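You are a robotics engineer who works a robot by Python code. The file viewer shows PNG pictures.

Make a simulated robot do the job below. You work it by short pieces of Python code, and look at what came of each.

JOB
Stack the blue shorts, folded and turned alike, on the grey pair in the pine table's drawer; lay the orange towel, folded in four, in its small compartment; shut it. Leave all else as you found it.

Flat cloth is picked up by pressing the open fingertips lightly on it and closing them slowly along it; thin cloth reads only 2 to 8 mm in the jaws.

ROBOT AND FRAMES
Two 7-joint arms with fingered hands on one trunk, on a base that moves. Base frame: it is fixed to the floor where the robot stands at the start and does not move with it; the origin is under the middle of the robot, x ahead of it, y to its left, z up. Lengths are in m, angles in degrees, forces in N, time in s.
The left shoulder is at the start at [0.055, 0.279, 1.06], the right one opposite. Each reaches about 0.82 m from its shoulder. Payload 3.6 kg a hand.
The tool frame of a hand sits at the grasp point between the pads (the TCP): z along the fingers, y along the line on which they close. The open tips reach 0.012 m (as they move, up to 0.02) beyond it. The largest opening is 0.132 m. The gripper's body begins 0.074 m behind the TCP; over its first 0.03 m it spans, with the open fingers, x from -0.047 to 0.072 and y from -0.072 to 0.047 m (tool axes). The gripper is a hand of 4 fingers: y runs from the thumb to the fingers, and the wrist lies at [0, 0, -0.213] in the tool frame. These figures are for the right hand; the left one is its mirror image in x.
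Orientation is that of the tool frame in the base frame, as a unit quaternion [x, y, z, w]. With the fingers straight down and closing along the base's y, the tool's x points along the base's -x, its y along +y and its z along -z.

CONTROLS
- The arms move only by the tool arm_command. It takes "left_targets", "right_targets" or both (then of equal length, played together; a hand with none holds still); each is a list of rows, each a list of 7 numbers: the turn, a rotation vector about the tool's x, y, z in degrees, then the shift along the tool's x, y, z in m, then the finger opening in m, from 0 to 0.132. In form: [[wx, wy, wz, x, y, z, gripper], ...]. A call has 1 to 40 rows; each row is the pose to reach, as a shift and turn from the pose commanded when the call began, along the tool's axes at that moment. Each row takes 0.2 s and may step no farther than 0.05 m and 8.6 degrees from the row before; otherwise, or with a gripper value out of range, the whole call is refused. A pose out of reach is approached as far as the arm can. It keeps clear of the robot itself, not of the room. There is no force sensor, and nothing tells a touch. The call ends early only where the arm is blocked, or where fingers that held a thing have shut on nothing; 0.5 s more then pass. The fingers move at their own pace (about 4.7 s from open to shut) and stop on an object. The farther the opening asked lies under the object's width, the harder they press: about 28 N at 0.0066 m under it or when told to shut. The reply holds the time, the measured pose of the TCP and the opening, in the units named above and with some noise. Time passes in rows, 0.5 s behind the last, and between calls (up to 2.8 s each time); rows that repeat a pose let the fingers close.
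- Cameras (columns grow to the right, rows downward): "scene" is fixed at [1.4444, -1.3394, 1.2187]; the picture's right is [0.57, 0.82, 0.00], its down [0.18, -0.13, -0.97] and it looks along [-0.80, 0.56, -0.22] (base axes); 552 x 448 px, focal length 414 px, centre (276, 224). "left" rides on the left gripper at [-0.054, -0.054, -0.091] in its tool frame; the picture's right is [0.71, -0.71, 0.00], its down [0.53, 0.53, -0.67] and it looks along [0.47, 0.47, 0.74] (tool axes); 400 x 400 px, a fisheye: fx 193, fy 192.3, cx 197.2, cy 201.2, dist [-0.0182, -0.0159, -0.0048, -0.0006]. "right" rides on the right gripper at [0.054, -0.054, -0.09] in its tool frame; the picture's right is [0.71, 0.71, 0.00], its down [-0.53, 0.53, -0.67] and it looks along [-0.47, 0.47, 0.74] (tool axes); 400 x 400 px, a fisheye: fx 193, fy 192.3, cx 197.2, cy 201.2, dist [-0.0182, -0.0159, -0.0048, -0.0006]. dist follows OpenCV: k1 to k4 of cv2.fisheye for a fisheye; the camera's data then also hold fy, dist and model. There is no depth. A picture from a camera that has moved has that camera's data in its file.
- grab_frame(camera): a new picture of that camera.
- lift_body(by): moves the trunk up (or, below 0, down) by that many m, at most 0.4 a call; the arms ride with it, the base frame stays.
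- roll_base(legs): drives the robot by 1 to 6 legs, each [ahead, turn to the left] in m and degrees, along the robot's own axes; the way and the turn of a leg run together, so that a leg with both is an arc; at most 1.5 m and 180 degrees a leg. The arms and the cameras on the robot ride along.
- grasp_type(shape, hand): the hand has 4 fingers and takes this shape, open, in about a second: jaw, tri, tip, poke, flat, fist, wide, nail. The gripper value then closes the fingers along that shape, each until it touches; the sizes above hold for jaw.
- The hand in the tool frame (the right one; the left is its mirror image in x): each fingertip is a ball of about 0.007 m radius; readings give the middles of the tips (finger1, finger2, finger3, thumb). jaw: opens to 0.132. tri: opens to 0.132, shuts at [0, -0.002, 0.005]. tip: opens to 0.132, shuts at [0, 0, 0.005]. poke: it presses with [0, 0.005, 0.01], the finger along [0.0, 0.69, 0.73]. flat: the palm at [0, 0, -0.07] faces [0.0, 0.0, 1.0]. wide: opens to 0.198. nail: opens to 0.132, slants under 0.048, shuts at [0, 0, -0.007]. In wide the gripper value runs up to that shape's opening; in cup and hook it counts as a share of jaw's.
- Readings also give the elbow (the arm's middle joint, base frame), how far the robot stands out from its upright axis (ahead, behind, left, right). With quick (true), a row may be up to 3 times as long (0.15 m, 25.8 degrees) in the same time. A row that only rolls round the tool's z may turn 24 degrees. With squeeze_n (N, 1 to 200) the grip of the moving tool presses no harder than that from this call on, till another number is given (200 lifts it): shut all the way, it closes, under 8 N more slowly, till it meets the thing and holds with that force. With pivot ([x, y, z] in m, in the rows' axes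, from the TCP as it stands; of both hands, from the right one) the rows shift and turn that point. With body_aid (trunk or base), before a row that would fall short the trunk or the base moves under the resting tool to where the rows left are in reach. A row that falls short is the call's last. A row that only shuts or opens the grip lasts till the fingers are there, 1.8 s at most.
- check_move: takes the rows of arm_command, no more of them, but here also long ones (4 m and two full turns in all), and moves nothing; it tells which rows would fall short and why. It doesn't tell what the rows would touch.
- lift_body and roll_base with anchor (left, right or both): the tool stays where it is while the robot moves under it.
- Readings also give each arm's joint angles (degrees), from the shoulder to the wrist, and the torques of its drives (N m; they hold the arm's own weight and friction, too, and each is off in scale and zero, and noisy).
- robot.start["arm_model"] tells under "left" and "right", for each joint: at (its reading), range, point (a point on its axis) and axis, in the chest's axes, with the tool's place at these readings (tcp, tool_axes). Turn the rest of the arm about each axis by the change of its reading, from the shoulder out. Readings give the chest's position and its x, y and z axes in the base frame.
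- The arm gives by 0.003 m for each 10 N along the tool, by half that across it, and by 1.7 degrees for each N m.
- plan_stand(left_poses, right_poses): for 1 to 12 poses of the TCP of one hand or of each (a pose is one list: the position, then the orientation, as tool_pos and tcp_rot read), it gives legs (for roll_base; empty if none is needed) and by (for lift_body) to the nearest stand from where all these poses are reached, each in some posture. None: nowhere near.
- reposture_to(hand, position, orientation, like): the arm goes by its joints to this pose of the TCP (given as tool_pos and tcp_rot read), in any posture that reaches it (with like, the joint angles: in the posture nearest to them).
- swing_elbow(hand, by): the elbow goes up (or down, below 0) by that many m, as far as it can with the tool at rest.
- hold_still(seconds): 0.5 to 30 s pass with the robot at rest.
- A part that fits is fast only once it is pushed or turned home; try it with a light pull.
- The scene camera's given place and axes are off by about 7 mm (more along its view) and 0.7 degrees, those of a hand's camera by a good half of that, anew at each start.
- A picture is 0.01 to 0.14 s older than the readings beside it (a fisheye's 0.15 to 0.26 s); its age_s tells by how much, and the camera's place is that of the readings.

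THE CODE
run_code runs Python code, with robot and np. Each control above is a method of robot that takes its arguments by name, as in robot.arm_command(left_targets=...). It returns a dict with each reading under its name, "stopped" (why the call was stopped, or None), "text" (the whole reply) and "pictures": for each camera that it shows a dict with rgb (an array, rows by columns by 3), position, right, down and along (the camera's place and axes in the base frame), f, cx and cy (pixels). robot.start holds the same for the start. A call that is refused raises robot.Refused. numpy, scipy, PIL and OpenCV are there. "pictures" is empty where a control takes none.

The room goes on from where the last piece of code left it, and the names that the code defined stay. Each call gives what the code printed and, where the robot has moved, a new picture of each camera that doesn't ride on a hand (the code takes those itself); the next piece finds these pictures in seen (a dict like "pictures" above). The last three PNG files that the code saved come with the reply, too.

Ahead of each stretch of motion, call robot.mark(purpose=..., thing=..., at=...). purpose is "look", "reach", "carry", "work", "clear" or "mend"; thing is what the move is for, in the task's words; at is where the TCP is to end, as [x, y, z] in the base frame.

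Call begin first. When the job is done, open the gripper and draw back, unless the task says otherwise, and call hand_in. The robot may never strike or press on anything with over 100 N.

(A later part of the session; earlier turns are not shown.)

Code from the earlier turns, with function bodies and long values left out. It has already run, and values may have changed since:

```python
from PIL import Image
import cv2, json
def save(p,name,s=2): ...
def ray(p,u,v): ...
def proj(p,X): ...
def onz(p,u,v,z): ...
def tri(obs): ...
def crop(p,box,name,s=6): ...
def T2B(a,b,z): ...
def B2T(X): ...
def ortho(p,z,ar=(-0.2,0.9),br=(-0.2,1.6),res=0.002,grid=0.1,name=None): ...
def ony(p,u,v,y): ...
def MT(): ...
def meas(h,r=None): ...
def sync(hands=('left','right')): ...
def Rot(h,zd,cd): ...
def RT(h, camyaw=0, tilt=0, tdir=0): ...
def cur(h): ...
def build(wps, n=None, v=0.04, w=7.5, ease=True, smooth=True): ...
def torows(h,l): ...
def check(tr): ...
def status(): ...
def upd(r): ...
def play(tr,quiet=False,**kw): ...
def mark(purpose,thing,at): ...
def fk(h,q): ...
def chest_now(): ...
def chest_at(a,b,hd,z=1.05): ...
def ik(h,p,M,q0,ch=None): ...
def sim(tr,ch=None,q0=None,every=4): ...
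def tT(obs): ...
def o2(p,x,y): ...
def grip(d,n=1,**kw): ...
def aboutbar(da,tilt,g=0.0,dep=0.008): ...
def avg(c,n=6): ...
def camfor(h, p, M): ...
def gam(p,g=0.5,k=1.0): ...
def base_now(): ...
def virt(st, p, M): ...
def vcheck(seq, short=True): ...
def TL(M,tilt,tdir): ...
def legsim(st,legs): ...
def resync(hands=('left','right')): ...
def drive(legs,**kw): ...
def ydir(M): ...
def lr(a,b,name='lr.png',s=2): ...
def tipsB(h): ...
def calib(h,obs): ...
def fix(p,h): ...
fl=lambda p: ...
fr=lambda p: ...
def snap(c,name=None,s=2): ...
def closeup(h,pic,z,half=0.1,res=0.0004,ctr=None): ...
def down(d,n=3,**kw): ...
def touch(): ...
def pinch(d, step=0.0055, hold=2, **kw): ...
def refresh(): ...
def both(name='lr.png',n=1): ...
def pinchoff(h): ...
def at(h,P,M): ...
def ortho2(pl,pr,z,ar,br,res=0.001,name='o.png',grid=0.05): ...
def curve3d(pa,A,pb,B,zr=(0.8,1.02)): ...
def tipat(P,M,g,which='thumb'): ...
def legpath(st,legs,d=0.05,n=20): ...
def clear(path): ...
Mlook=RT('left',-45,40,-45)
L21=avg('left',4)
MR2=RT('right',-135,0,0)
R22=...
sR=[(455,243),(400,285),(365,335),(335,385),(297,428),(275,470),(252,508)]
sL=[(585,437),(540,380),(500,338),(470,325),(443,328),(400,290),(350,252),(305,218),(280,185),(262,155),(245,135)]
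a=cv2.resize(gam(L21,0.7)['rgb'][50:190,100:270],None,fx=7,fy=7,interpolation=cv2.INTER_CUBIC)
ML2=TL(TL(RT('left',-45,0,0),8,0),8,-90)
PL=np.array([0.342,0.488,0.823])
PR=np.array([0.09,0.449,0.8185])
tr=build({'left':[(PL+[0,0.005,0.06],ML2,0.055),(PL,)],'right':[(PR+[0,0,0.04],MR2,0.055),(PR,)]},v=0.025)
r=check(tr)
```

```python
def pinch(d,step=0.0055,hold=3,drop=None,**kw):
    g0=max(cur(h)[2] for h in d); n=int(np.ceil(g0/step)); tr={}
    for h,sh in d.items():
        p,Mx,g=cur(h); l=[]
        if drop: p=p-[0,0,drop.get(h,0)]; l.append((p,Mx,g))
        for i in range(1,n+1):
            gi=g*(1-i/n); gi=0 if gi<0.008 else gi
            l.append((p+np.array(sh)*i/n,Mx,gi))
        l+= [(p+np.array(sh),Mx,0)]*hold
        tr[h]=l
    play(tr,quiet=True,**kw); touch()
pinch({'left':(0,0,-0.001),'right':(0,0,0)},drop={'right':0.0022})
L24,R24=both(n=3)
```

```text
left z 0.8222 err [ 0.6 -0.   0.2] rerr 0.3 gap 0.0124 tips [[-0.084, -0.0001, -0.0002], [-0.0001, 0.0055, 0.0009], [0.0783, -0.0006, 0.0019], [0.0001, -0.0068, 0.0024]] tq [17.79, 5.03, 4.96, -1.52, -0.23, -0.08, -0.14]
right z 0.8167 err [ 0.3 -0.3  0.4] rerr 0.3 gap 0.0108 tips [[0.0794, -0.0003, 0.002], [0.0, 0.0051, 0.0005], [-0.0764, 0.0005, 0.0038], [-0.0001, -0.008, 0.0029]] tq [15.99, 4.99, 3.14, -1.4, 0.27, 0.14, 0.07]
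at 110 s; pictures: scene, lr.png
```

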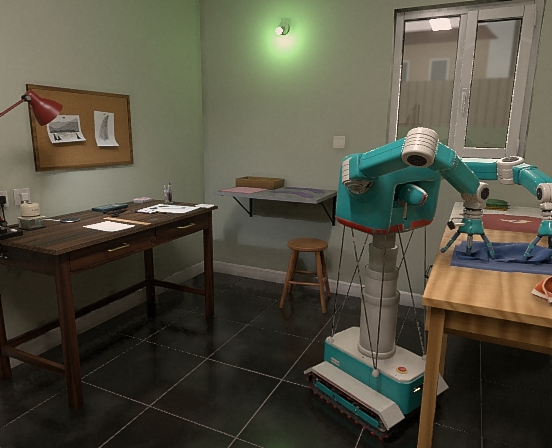

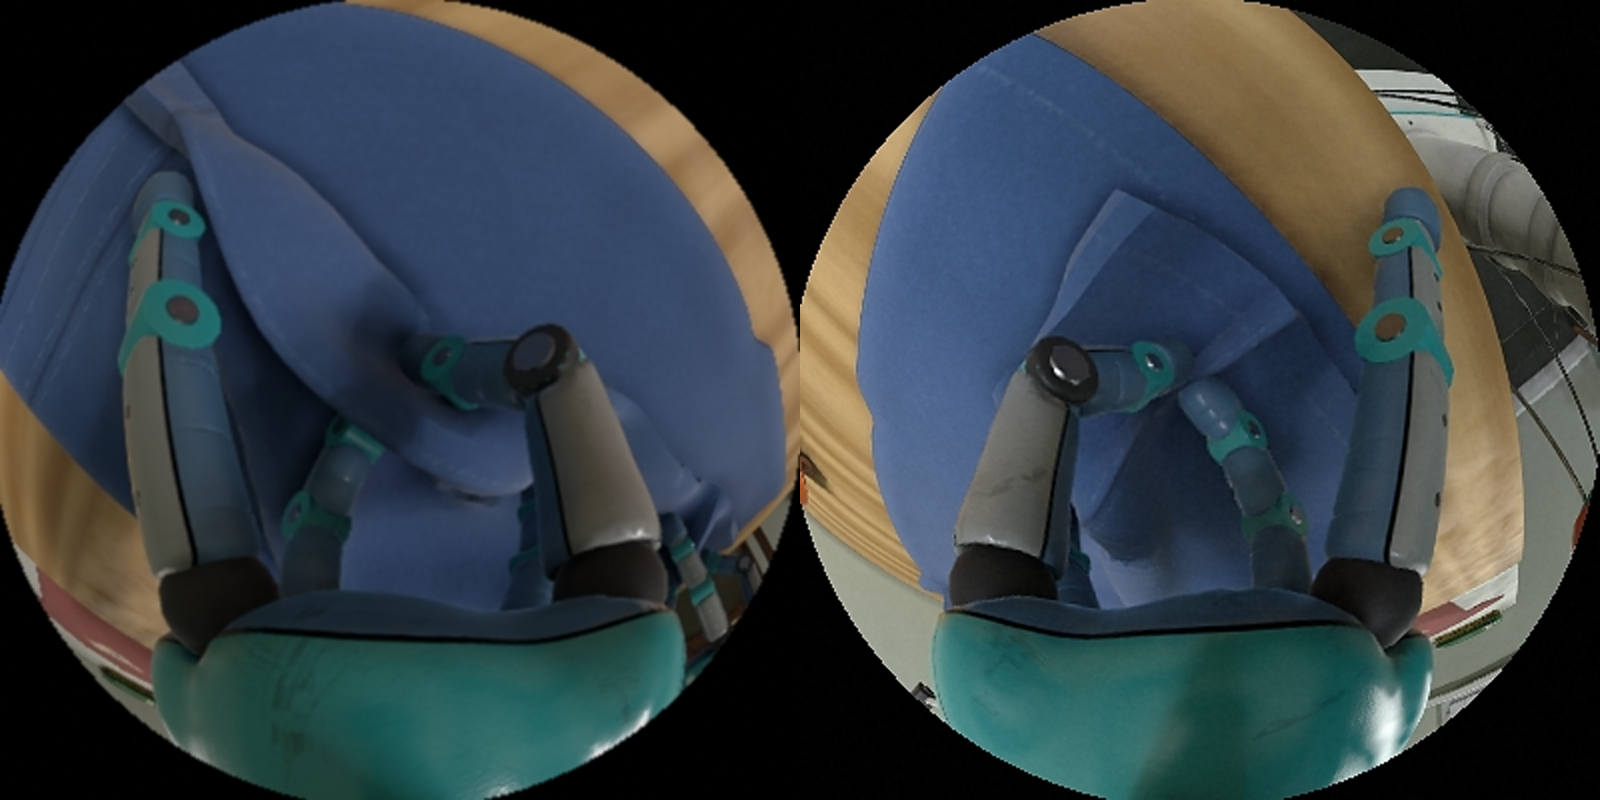

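```python
OFF={h:pinchoff(h) for h in ('left','right')}
ML3=TL(TL(RT('left',-45,0,0),8,0),27,-90); MR3=TL(MR2,25,90)
wl=[at('left',(0.342,0.475,0.86),TL(ML2,6,-90)),at('left',(0.340,0.415,0.85),ML3)]
wr=[at('right',(0.088,0.425,0.86),MR2),at('right',(0.083,0.355,0.845),MR3)]
tr=build({'left':wl,'right':wr},v=0.015,w=4)
r=check(tr)
if 'fall short' not in r['text']:
    mark('mend','blue shorts',wl[-1][0])
    play(tr,quiet=True); touch()
    L25,R25=both(n=2)
    S25=avg('scene',3); crop(S25,(430,190,552,300),'a.png',8)
```

```text
every row is in reach
left fingertips at the last pose, as now bent (base frame): [[0.983, 0.138, 0.861], [0.912, 0.095, 0.847], [0.85, 0.047, 0.839], [0.918, 0.086, 0.852]]
right fingertips at the last pose, as now bent (base frame): [[0.654, -0.132, 0.845], [0.721, -0.087, 0.848], [0.788, -0.051, 0.843], [0.727, -0.097, 0.841]]
left z 0.8504 err [ 0.2  0.2 -0.8] rerr 0.2 gap 0.0124 tips [[-0.084, -0.0001, -0.0002], [0.0008, 0.0033, 0.0013], [0.0756, 0.0, 0.0044], [0.0001, -0.0068, 0.0024]] tq [18.6, 4.63, 5.59, -0.32, 0.0, -0.46, -0.06]
right z 0.8470 err [ 0.6  0.1 -0.2] rerr 0.4 gap 0.0106 tips [[0.0818, 0.0001, 0.0018], [0.0003, 0.0049, 0.0012], [-0.0764, 0.0005, 0.0038], [-0.0001, -0.008, 0.0029]] tq [16.23, 5.61, 4.16, -1.06, 0.24, -0.14, 0.09]
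at 117 s; pictures: scene, lr.png, a.png
```

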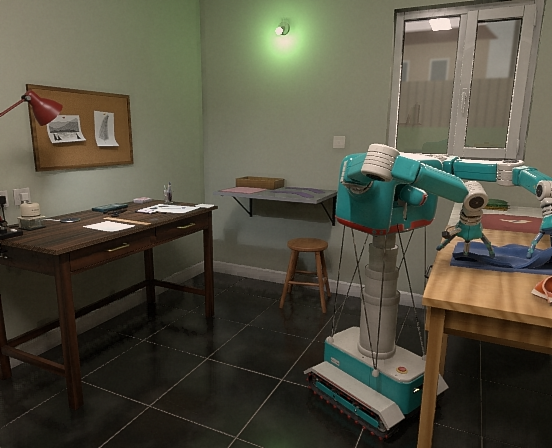

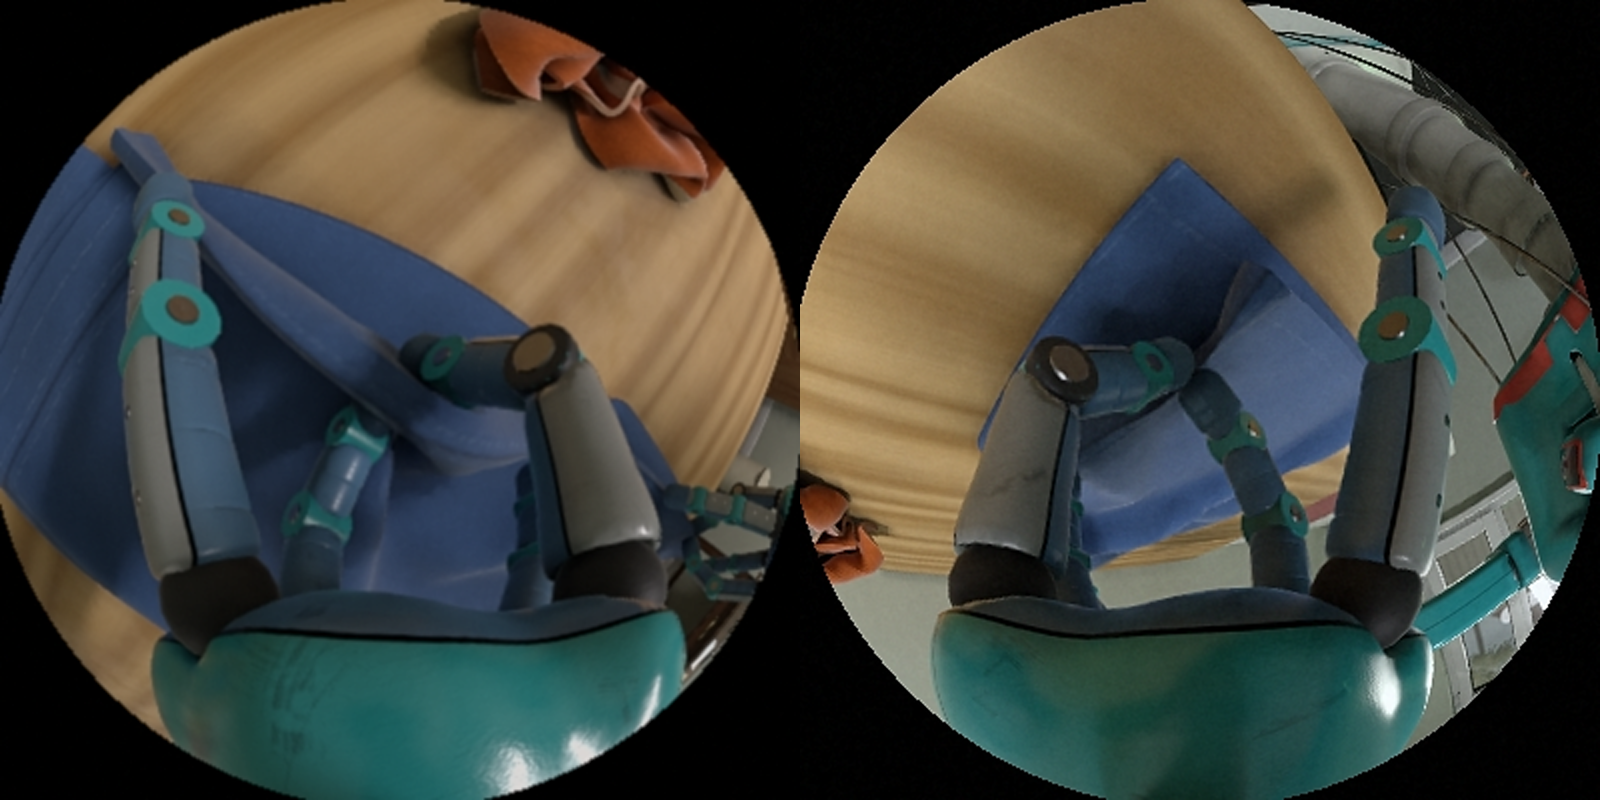

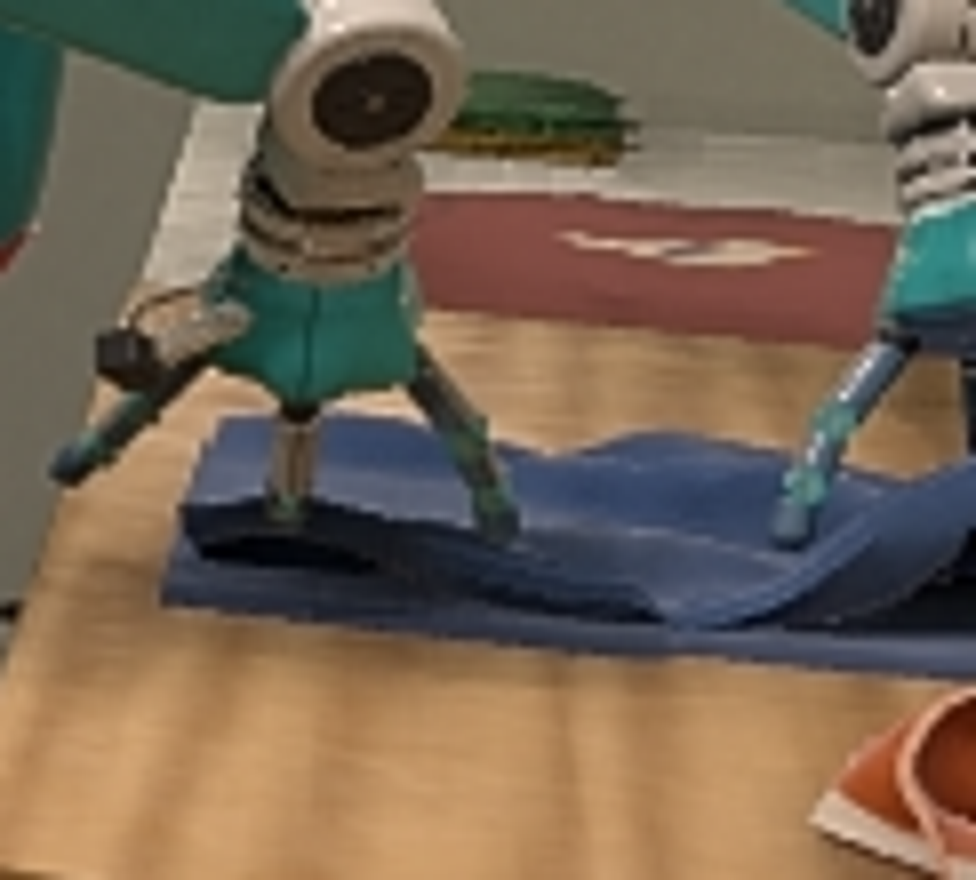

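```python
ML4=TL(TL(RT('left',-45,0,0),7,0),33,-90)
tr=build({'left':[at('left',(0.340,0.402,0.836),ML4)],'right':[at('right',(0.082,0.338,0.824),TL(MR2,35,90))]},v=0.01,w=3)
r=check(tr)
if 'fall short' not in r['text']:
    play(tr,quiet=True)
    pr,Mr,_=cur('right')
    l=[tipat((0.340,0.409,0.832),ML4,0.012+0.008*i,'f2') for i in range(1,8)]
    tr={'left':l,'right':[(pr,Mr,0)]*7}
    r=check(tr)
    if 'fall short' not in r['text']:
        play(tr,quiet=True); touch()
    L26,R26=both(n=2)
```

```text
every row is in reach
left fingertips at the last pose, as now bent (base frame): [[0.99, 0.128, 0.845], [0.919, 0.083, 0.833], [0.86, 0.036, 0.825], [0.925, 0.075, 0.839]]
right fingertips at the last pose, as now bent (base frame): [[0.66, -0.149, 0.825], [0.729, -0.103, 0.827], [0.796, -0.066, 0.823], [0.734, -0.111, 0.819]]
every row is in reach
left fingertips at the last pose, as now bent (base frame): [[1.003, 0.105, 0.867], [0.932, 0.061, 0.856], [0.873, 0.014, 0.847], [0.938, 0.052, 0.86]]
right fingertips at the last pose, as now bent (base frame): [[0.66, -0.149, 0.825], [0.729, -0.103, 0.827], [0.796, -0.066, 0.823], [0.734, -0.11, 0.819]]
left z 0.8577 err [ 0.8  0.2 -0.8] rerr 0.2 gap 0.0655 tips [[-0.0905, 0.0002, -0.0044], [-0.0002, 0.04, 0.0068], [0.0963, -0.0001, -0.0098], [-0.0001, -0.0398, 0.0063]] tq [18.52, 5.66, 4.35, 0.0, -0.05, -0.42, -0.03]
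right z 0.8258 err [ 0.4 -0.3 -0.4] rerr 0.2 gap 0.0104 tips [[0.083, 0.0005, 0.0012], [0.0003, 0.0049, 0.0012], [-0.0764, 0.0005, 0.0038], [0.0004, -0.0066, 0.0041]] tq [16.99, 5.67, 4.46, -0.97, 0.53, -0.02, 0.09]
at 124 s; pictures: scene, lr.png
```

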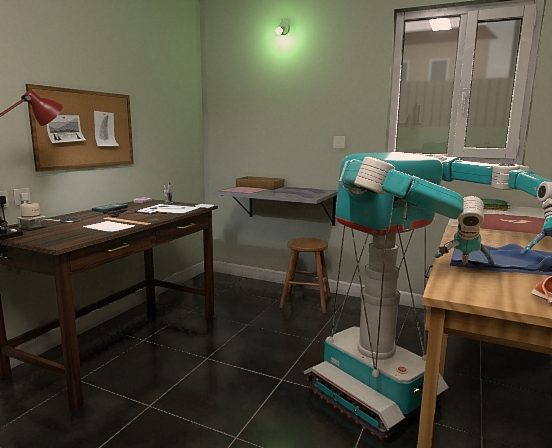

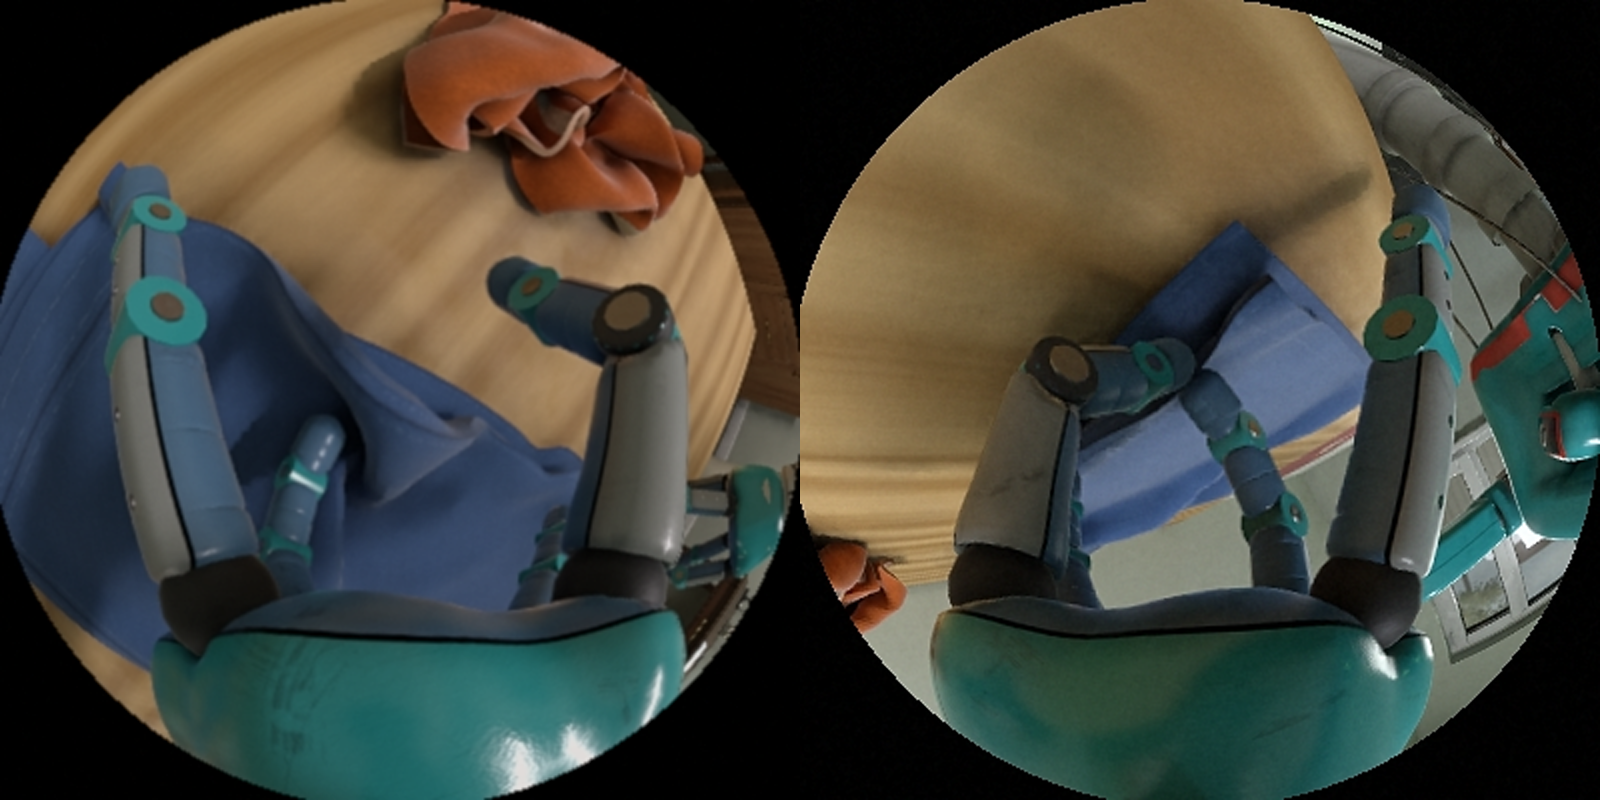

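```python
ML5=TL(TL(RT('left',-45,0,0),5,0),40,-90)
tr=build({'left':[tipat((0.338,0.385,0.828),ML5,0.06,'f2'),tipat((0.336,0.352,0.822),ML5,0.06,'f2'),tipat((0.33,0.35,0.85),ML5,0.06,'f2')]},v=0.01,w=3)
r=check(tr)
if 'fall short' not in r['text']:
    play(tr,quiet=True)
    pr,Mr,_=cur('right')
    l=[tipat((0.082,0.333-0.003*i,0.819+0.001*i),Mr,0.012+0.007*i) for i in range(1,6)]
    mark('clear','blue shorts',(0.10,0.33,0.93))
    play({'right':l},quiet=True)
    tr=build({'left':[((0.29,0.40,0.93),ML5,0.08),((0.22,0.54,1.0),Mlook,0.10)],'right':[(l[-1][0]+[0,-0.02,0.03],Mr,0.06),((0.10,0.30,0.92),TL(MR2,15,90),0.08)]},v=0.03)
    play(tr)
    L27,R27=both(n=3)
    ortho2(gam(L27,.75),gam(R27,.75),0.808,(-0.0,0.56),(0.28,0.7),res=0.0007)
    S27=avg('scene',3); crop(S27,(430,190,552,300),'a.png',8)
```

```text
left hand would fall short: row 7, 8, 9 (row 7: the arm is stretched; short by 0.006 m and 0.0 degrees; another posture of the arm reaches the last pose; with body_aid the robot looks for a place from which the rows are in reach)
left fingertips at the last pose, as now bent (base frame): [[1.025, 0.06, 0.886], [0.939, 0.031, 0.847], [0.868, -0.041, 0.878], [0.97, -0.022, 0.898]]
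at 127 s; pictures: scene
```

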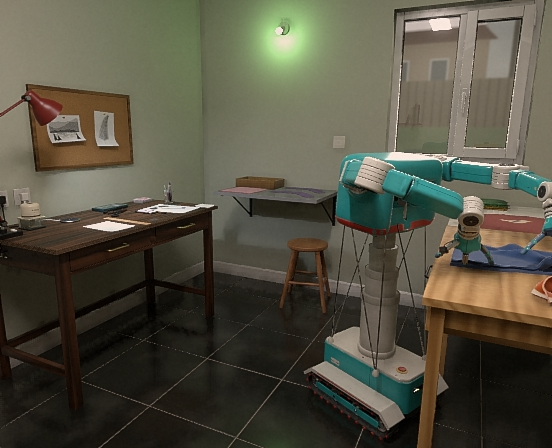

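```python
ML5=TL(TL(RT('left',-45,0,0),9,0),44,-90)
tr=build({'left':[tipat((0.336,0.385,0.828),ML5,0.06,'f2'),tipat((0.332,0.354,0.822),ML5,0.06,'f2'),tipat((0.325,0.355,0.85),ML5,0.06,'f2')]},v=0.01,w=4)
r=check(tr)
if 'fall short' not in r['text']:
    play(tr,quiet=True)
    pr,Mr,_=cur('right')
    l=[tipat((0.082,0.333-0.003*i,0.819+0.001*i),Mr,0.012+0.007*i) for i in range(1,6)]
    mark('clear','blue shorts',(0.10,0.30,0.92))
    play({'right':l},quiet=True)
    tr=build({'left':[((0.29,0.40,0.93),ML5,0.08),((0.22,0.54,1.0),Mlook,0.10)],'right':[(l[-1][0]+[0,-0.02,0.03],Mr,0.06),((0.10,0.30,0.92),TL(MR2,15,90),0.08)]},v=0.03)
    play(tr)
    L27,R27=both(n=3)
    ortho2(gam(L27,.75),gam(R27,.75),0.808,(-0.0,0.56),(0.28,0.7),res=0.0007)
    S27=avg('scene',3); crop(S27,(430,190,552,300),'a.png',8)
```

```text
every row is in reach
left fingertips at the last pose, as now bent (base frame): [[1.013, 0.066, 0.892], [0.932, 0.033, 0.847], [0.863, -0.041, 0.875], [0.961, -0.017, 0.902]]
left T [0.2207 0.5396 0.9991] err [ 0.0007 -0.0004 -0.0009] rerr 0.1 gap 0.0982 q [116.7, 51.2, -88.9, 117.8, -106.8, 64.9, 36.9] elb [0.2063 0.9086 1.221 ]
right T [0.0999 0.2996 0.9195] err [-0.0001 -0.0004 -0.0005] rerr 0.3 gap 0.0797 q [105.5, 62.4, -96.5, 91.8, -55.4, 73.9, 106.5] elb [-0.1781  0.1726  1.1739]
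base [-0.2429  0.7062] hd -26.6 chest [-0.2288  0.6999  1.0509] t 136.9
at 137 s; pictures: scene, lr.png, o.png, a.png
```

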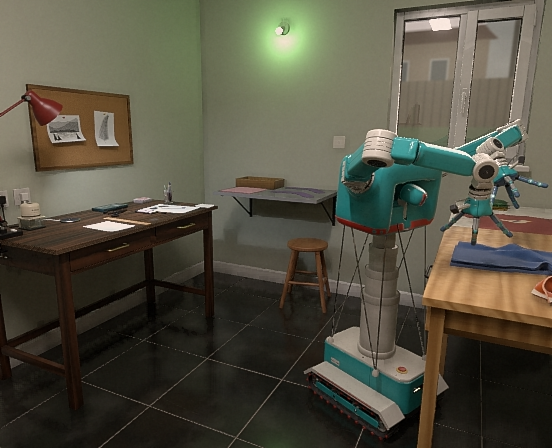

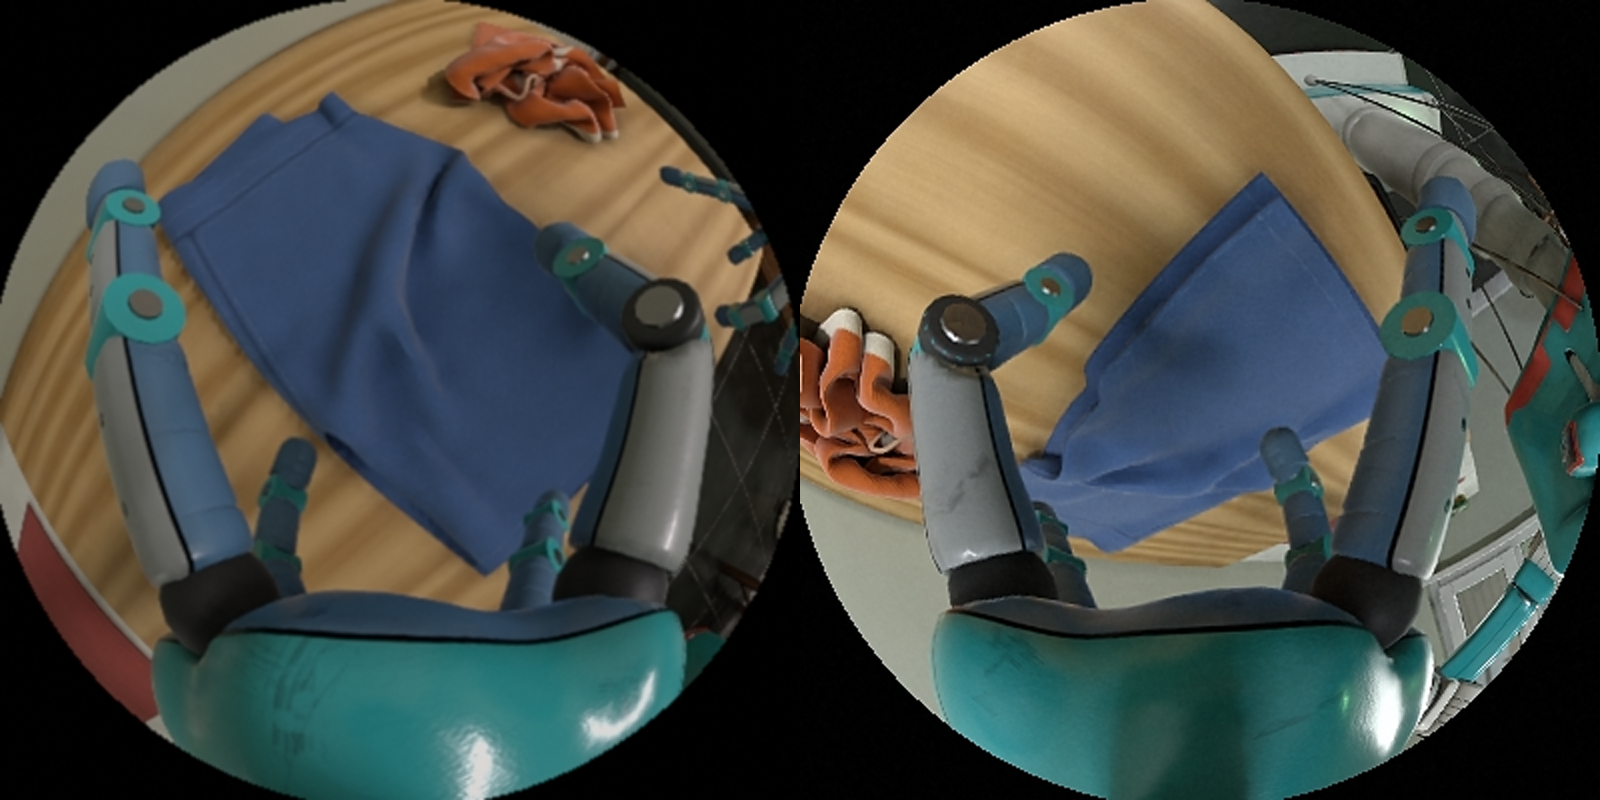

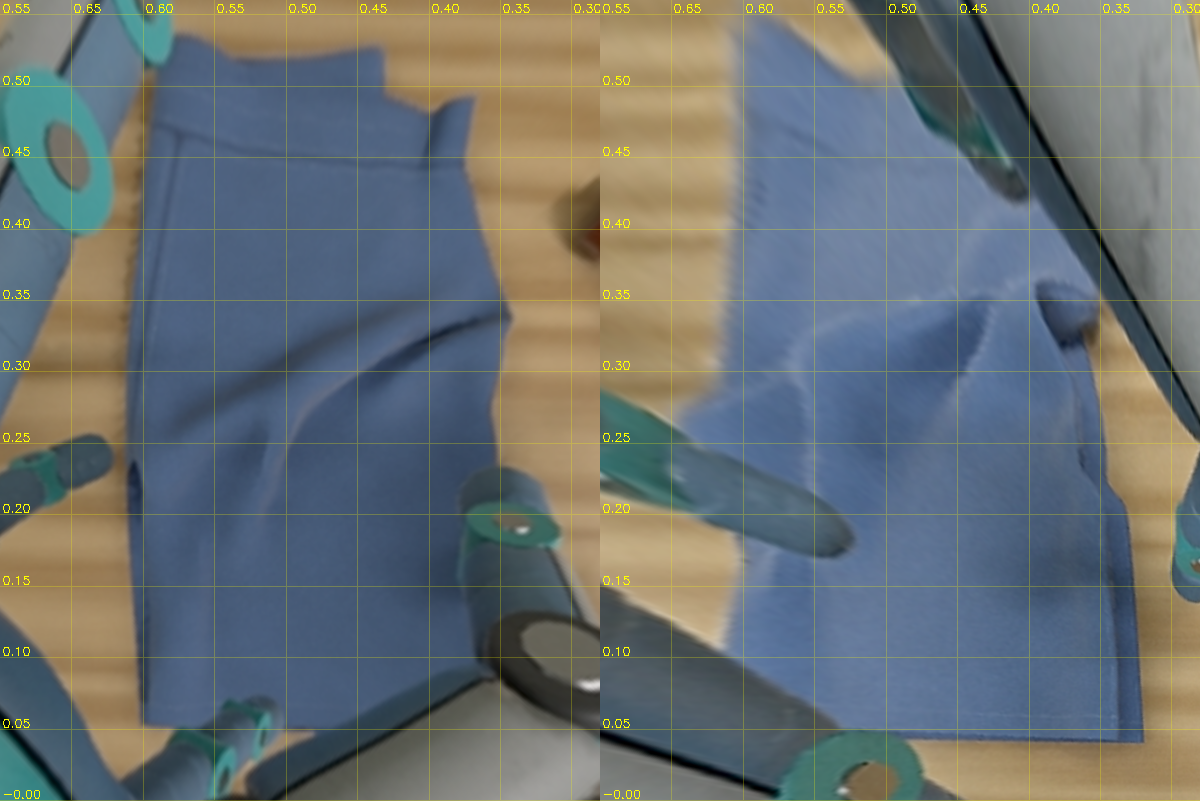

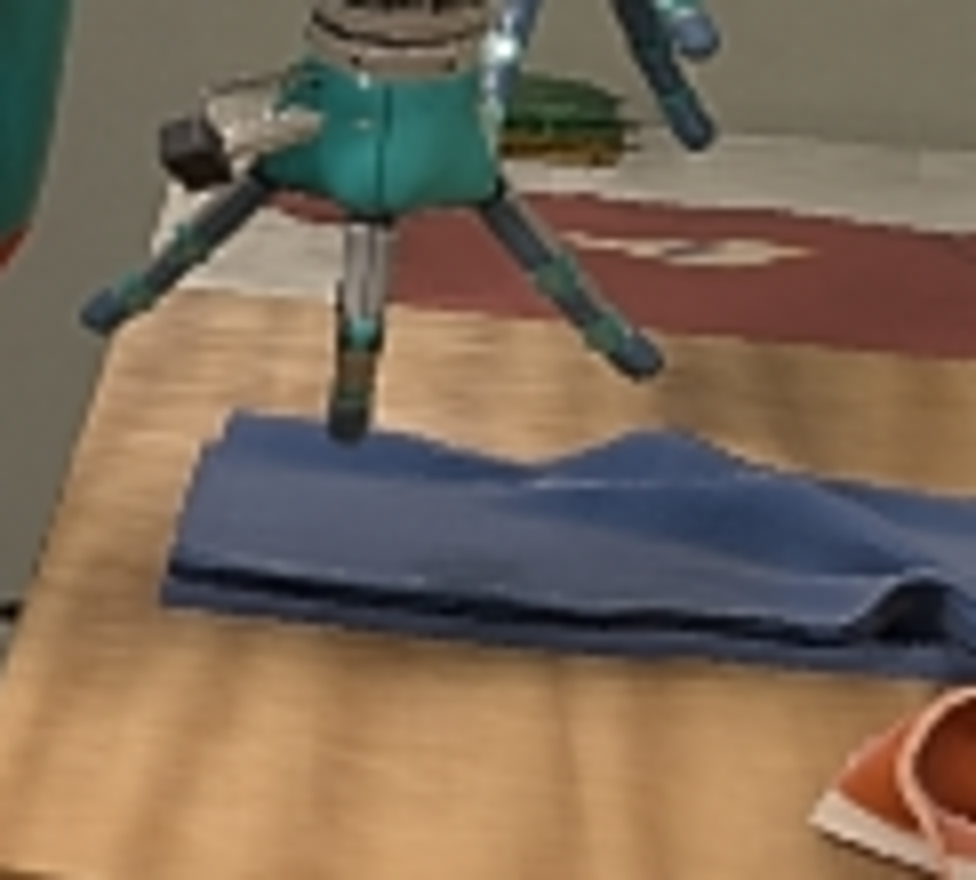

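```python
ML6=RT('left',53,0,0); MR6=RT('right',-37,0,0)
PL=np.array([0.262,0.595,0.86]); PR=np.array([0.265,0.378,0.86])
tr=build({'left':[((0.25,0.60,0.93),RT('left',20,10,-20),0.08),(PL,ML6,0.065)],'right':[((0.22,0.355,0.90),RT('right',-65,3,0),0.08),(PR,MR6,0.075)]})
sim(tr,every=6); r=check(tr)
if 'fall short' not in r['text']:
    mark('reach','blue shorts',PR)
    play(tr)
    L28,R28=both(n=3)
    Image.fromarray(np.hstack([closeup('left',gam(L28,.7),0.81,0.12,0.0004),closeup('right',gam(R28,.7),0.807,0.12,0.0004)])).save('o.png')
```

```text
left 0 [0.221 0.544 0.999] [ 117.   51.  -89.  118. -106.   66.   38.] e 0.0 0.0 elb [0.21 0.91 1.22]
left 6 [0.24  0.591 0.964] [114.  51. -90. 109. -89.  75.  62.] e 0.0 0.0 elb [0.21 0.91 1.21]
left 12 [0.256 0.599 0.898] [107.  46. -93.  95. -77.  76.  86.] e 0.0 0.0 elb [0.23 0.89 1.17]
left 15 [0.262 0.595 0.86 ] [103.  43. -94.  89. -74.  74.  97.] e 0.0 0.0 elb [0.23 0.87 1.14]
right 0 [0.106 0.302 0.92 ] [105.  61. -96.  90. -56.  74. 104.] e 0.0 0.0 elb [-0.17  0.18  1.17]
right 6 [0.18  0.336 0.911] [105.  43. -93.  74. -65.  80.  67.] e 0.0 0.0 elb [-0.09  0.23  1.16]
right 12 [0.245 0.367 0.883] [103.  27. -92.  55. -71.  81.  25.] e 0.0 0.0 elb [-0.04  0.3   1.12]
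right 15 [0.265 0.378 0.86 ] [101.  18. -91.  40. -72.  83.   6.] e 0.0 0.0 elb [-0.02  0.33  1.1 ]
every row is in reach
left fingertips at the last pose, as now bent (base frame): [[0.697, 0.281, 0.869], [0.713, 0.171, 0.855], [0.813, 0.135, 0.864], [0.8, 0.241, 0.855]]
right fingertips at the last pose, as now bent (base frame): [[0.925, -0.05, 0.864], [0.832, -0.009, 0.855], [0.81, 0.094, 0.868], [0.905, 0.049, 0.855]]
left T [0.2622 0.5951 0.8599] err [ 0.0002  0.0001 -0.0001] rerr 0.2 gap 0.0646 q [103.4, 43.0, -94.6, 88.8, -73.9, 74.4, 97.3] elb [0.23   0.8746 1.1449]
right T [0.2648 0.3782 0.8601] err [-0.0002  0.0002  0.0001] rerr 0.3 gap 0.0743 q [100.8, 18.5, -89.6, 41.4, -73.1, 83.8, 7.0] elb [-0.0216  0.3311  1.097 ]
base [-0.2429  0.7062] hd -26.6 chest [-0.2287  0.6999  1.0498] t 140.6
at 141 s; pictures: scene, lr.png, o.png
```

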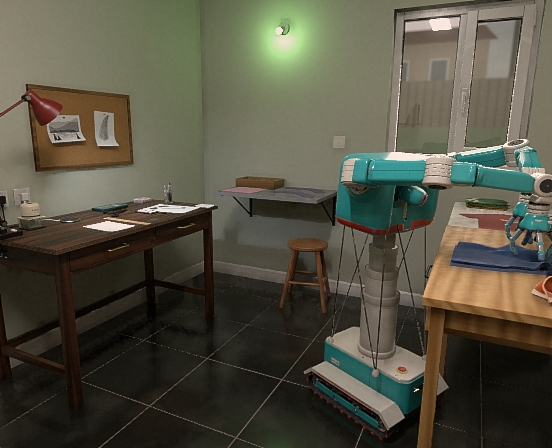

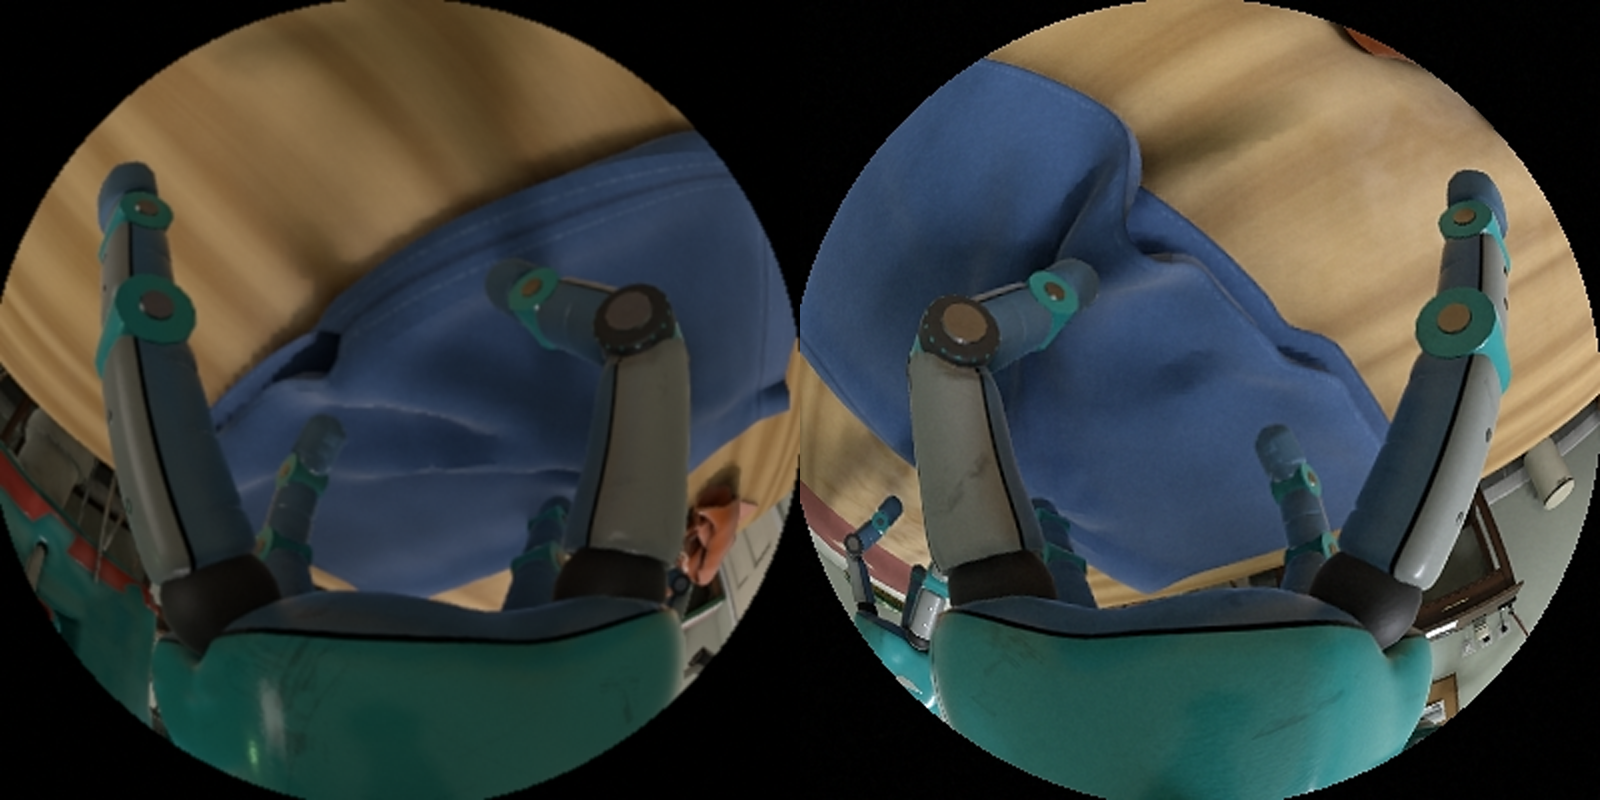

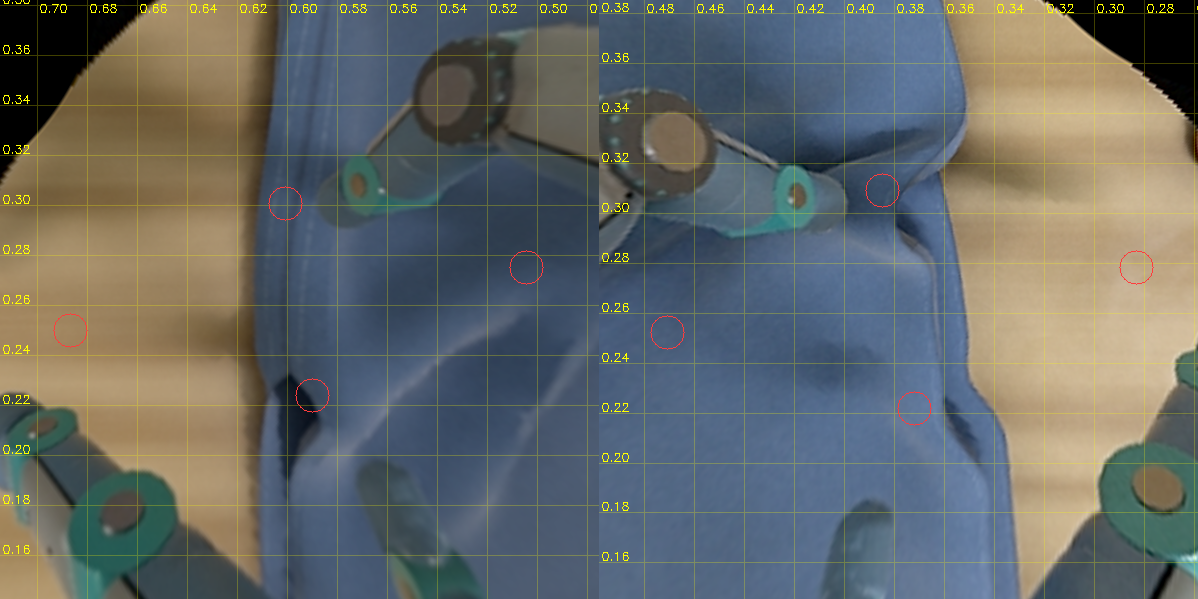

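```python
PL=np.array([0.272,0.592,0.817]); PR=np.array([0.264,0.391,0.8135])
tr=build({'left':[(PL+[0,0,0.015],),(PL,)],'right':[(PR+[0,0,0.015],),(PR,)]},v=0.01)
r=check(tr)
if 'fall short' not in r['text']:
    play(tr,quiet=True); touch()
```

```text
every row is in reach
left fingertips at the last pose, as now bent (base frame): [[0.709, 0.281, 0.823], [0.736, 0.184, 0.812], [0.824, 0.136, 0.823], [0.797, 0.233, 0.812]]
right fingertips at the last pose, as now bent (base frame): [[0.922, -0.044, 0.822], [0.827, 0.004, 0.808], [0.804, 0.104, 0.82], [0.896, 0.059, 0.808]]
left z 0.8166 err [ 0.5  0.5 -0.4] rerr 0.2 gap 0.0646 tips [[-0.0927, -0.0004, -0.0063], [-0.0002, 0.0387, 0.0055], [0.0916, -0.0001, -0.0061], [-0.0003, -0.0388, 0.0058]] tq [15.86, 4.05, 5.65, -0.99, 0.04, 0.06, -0.12]
right z 0.8159 err [ 0.2 -0.3  2.4] rerr 0.2 gap 0.0742 tips [[0.0961, 0.0, -0.0092], [0.0003, 0.0437, 0.005], [-0.0934, -0.0003, -0.0065], [-0.0004, -0.0444, 0.0048]] tq [17.97, 5.69, 1.74, -1.66, -0.31, -0.04, 0.04]
at 143 s; pictures: scene
```

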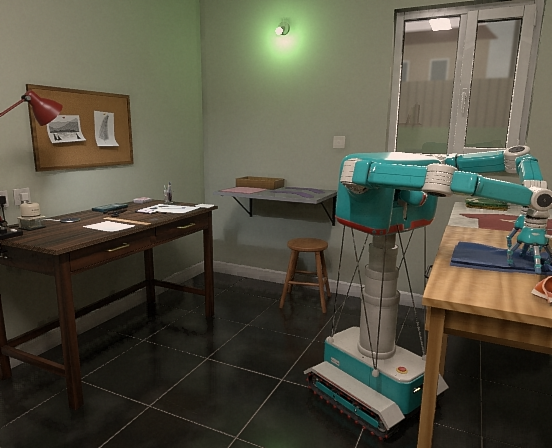

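```python
mark('work','blue shorts',PR)
pinch({'left':(0,0,-0.0005),'right':(0,0,-0.001)},drop={'left':0.0025,'right':0.0005},hold=4)
L29,R29=both(n=4)
```

```text
STOPPED: stopped in row 9 (left hand): the held thing left the tool; the commanded pose is now the measured one
clock: 148.0
left_tool_pos: [0.7673, 0.2093, 0.8157]
left_tcp_rot: [0.901, -0.434, 0.0, -0.001]
left_finger_gap: 0.0336
left_shape: tip
left_fingertips: [[-0.0952, 0.0, -0.0079], [0.0006, 0.0259, 0.0036], [0.0906, 0.0, -0.0043], [0.0001, -0.0133, 0.0037]]
left_joint angles: [99.2, 40.3, -96.3, 85.2, -77.0, 71.0, 95.8]
left_joint torques: [16.01, 3.59, 6.07, -0.15, 0.33, 0.06, -0.1]
left_elbow: [0.5939, 0.424, 1.118]
right_tool_pos: [0.8618, 0.0315, 0.8144]
right_tcp_rot: [0.901, -0.435, -0.001, -0.002]
right_finger_gap: 0.0534
right_shape: tip
right_fingertips: [[0.0748, 0.0007, 0.0043], [0.0003, -0.0238, -0.0179], [-0.0771, -0.0002, 0.0032], [0.0002, -0.0255, 0.0027]]
right_joint angles: [97.2, 16.0, -90.8, 41.3, -74.8, 79.6, 8.5]
right_joint torques: [19.23, 6.08, 2.43, -1.69, -0.19, 0.03, 0.08]
right_elbow: [0.6461, -0.159, 1.072]
left joints allow a turn about the tool's z of: [270.0
left z 0.8157 err [2.  0.3 1.7] rerr 0.1 gap 0.0336 tips [[-0.0952, 0.0, -0.0079], [0.0006, 0.0259, 0.0036], [0.0906, 0.0, -0.0043], [0.0001, -0.0133, 0.0037]] tq [16.01, 3.59, 6.07, -0.15, 0.33, 0.06, -0.1]
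right z 0.8144 err [0.8 0.2 2.4] rerr 0.3 gap 0.0534 tips [[0.0748, 0.0007, 0.0043], [0.0003, -0.0238, -0.0179], [-0.0771, -0.0002, 0.0032], [0.0002, -0.0255, 0.0027]] tq [19.23, 6.08, 2.43, -1.69, -0.19, 0.03, 0.08]
at 148 s; pictures: scene, lr.png
```

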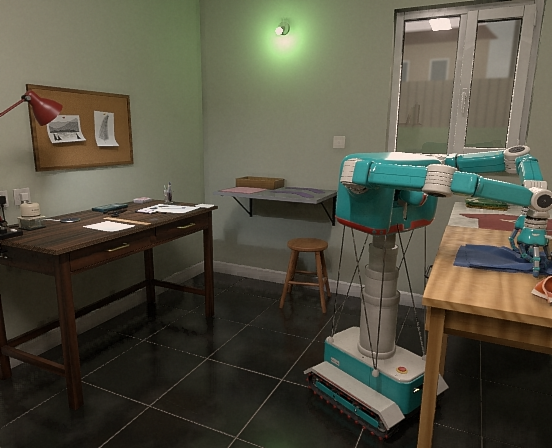

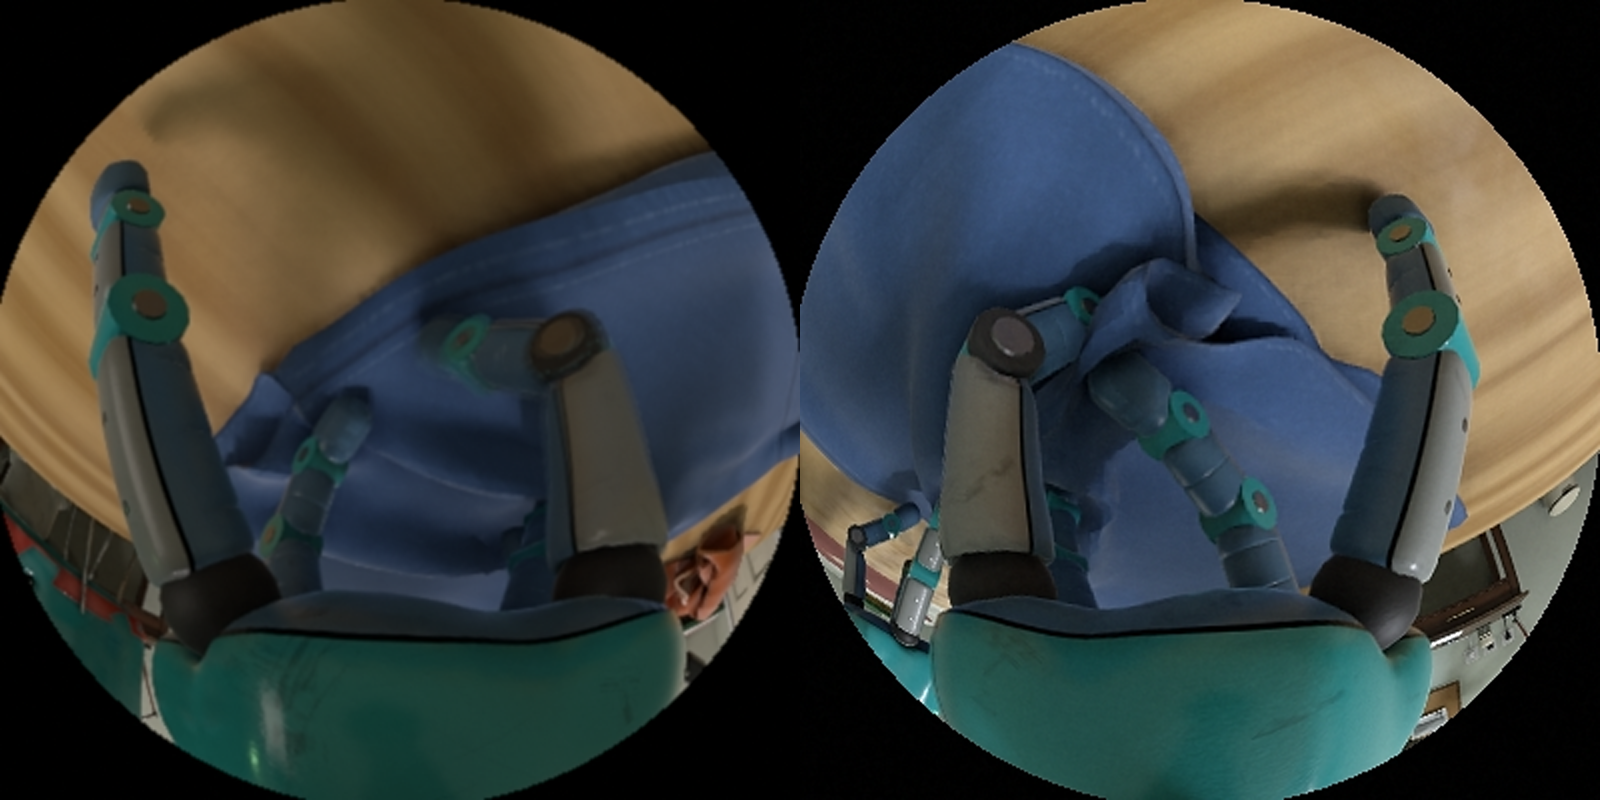

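```python
L29=avg('left',5); R29=avg('right',5); S29=avg('scene',4)
a=cv2.resize(gam(L29,0.6)['rgb'][110:270,90:290],None,fx=4,fy=4,interpolation=cv2.INTER_CUBIC); b=cv2.resize(gam(R29,0.6)['rgb'][90:250,110:310],None,fx=4,fy=4,interpolation=cv2.INTER_CUBIC)
Image.fromarray(np.hstack([a,b])).save('lr.png')
Image.fromarray(np.hstack([cv2.resize(gam(x,0.7)['rgb'][215:290,445:552],None,fx=7,fy=7,interpolation=cv2.INTER_CUBIC) for x in (S27,S29)])).save('a.png')
print(r['text'][:100])
```

```text
every row is in reach
left fingertips at the last pose, as now bent (base frame): [[0.709, 0.281, 0.
at 148 s; pictures: lr.png, a.png
```

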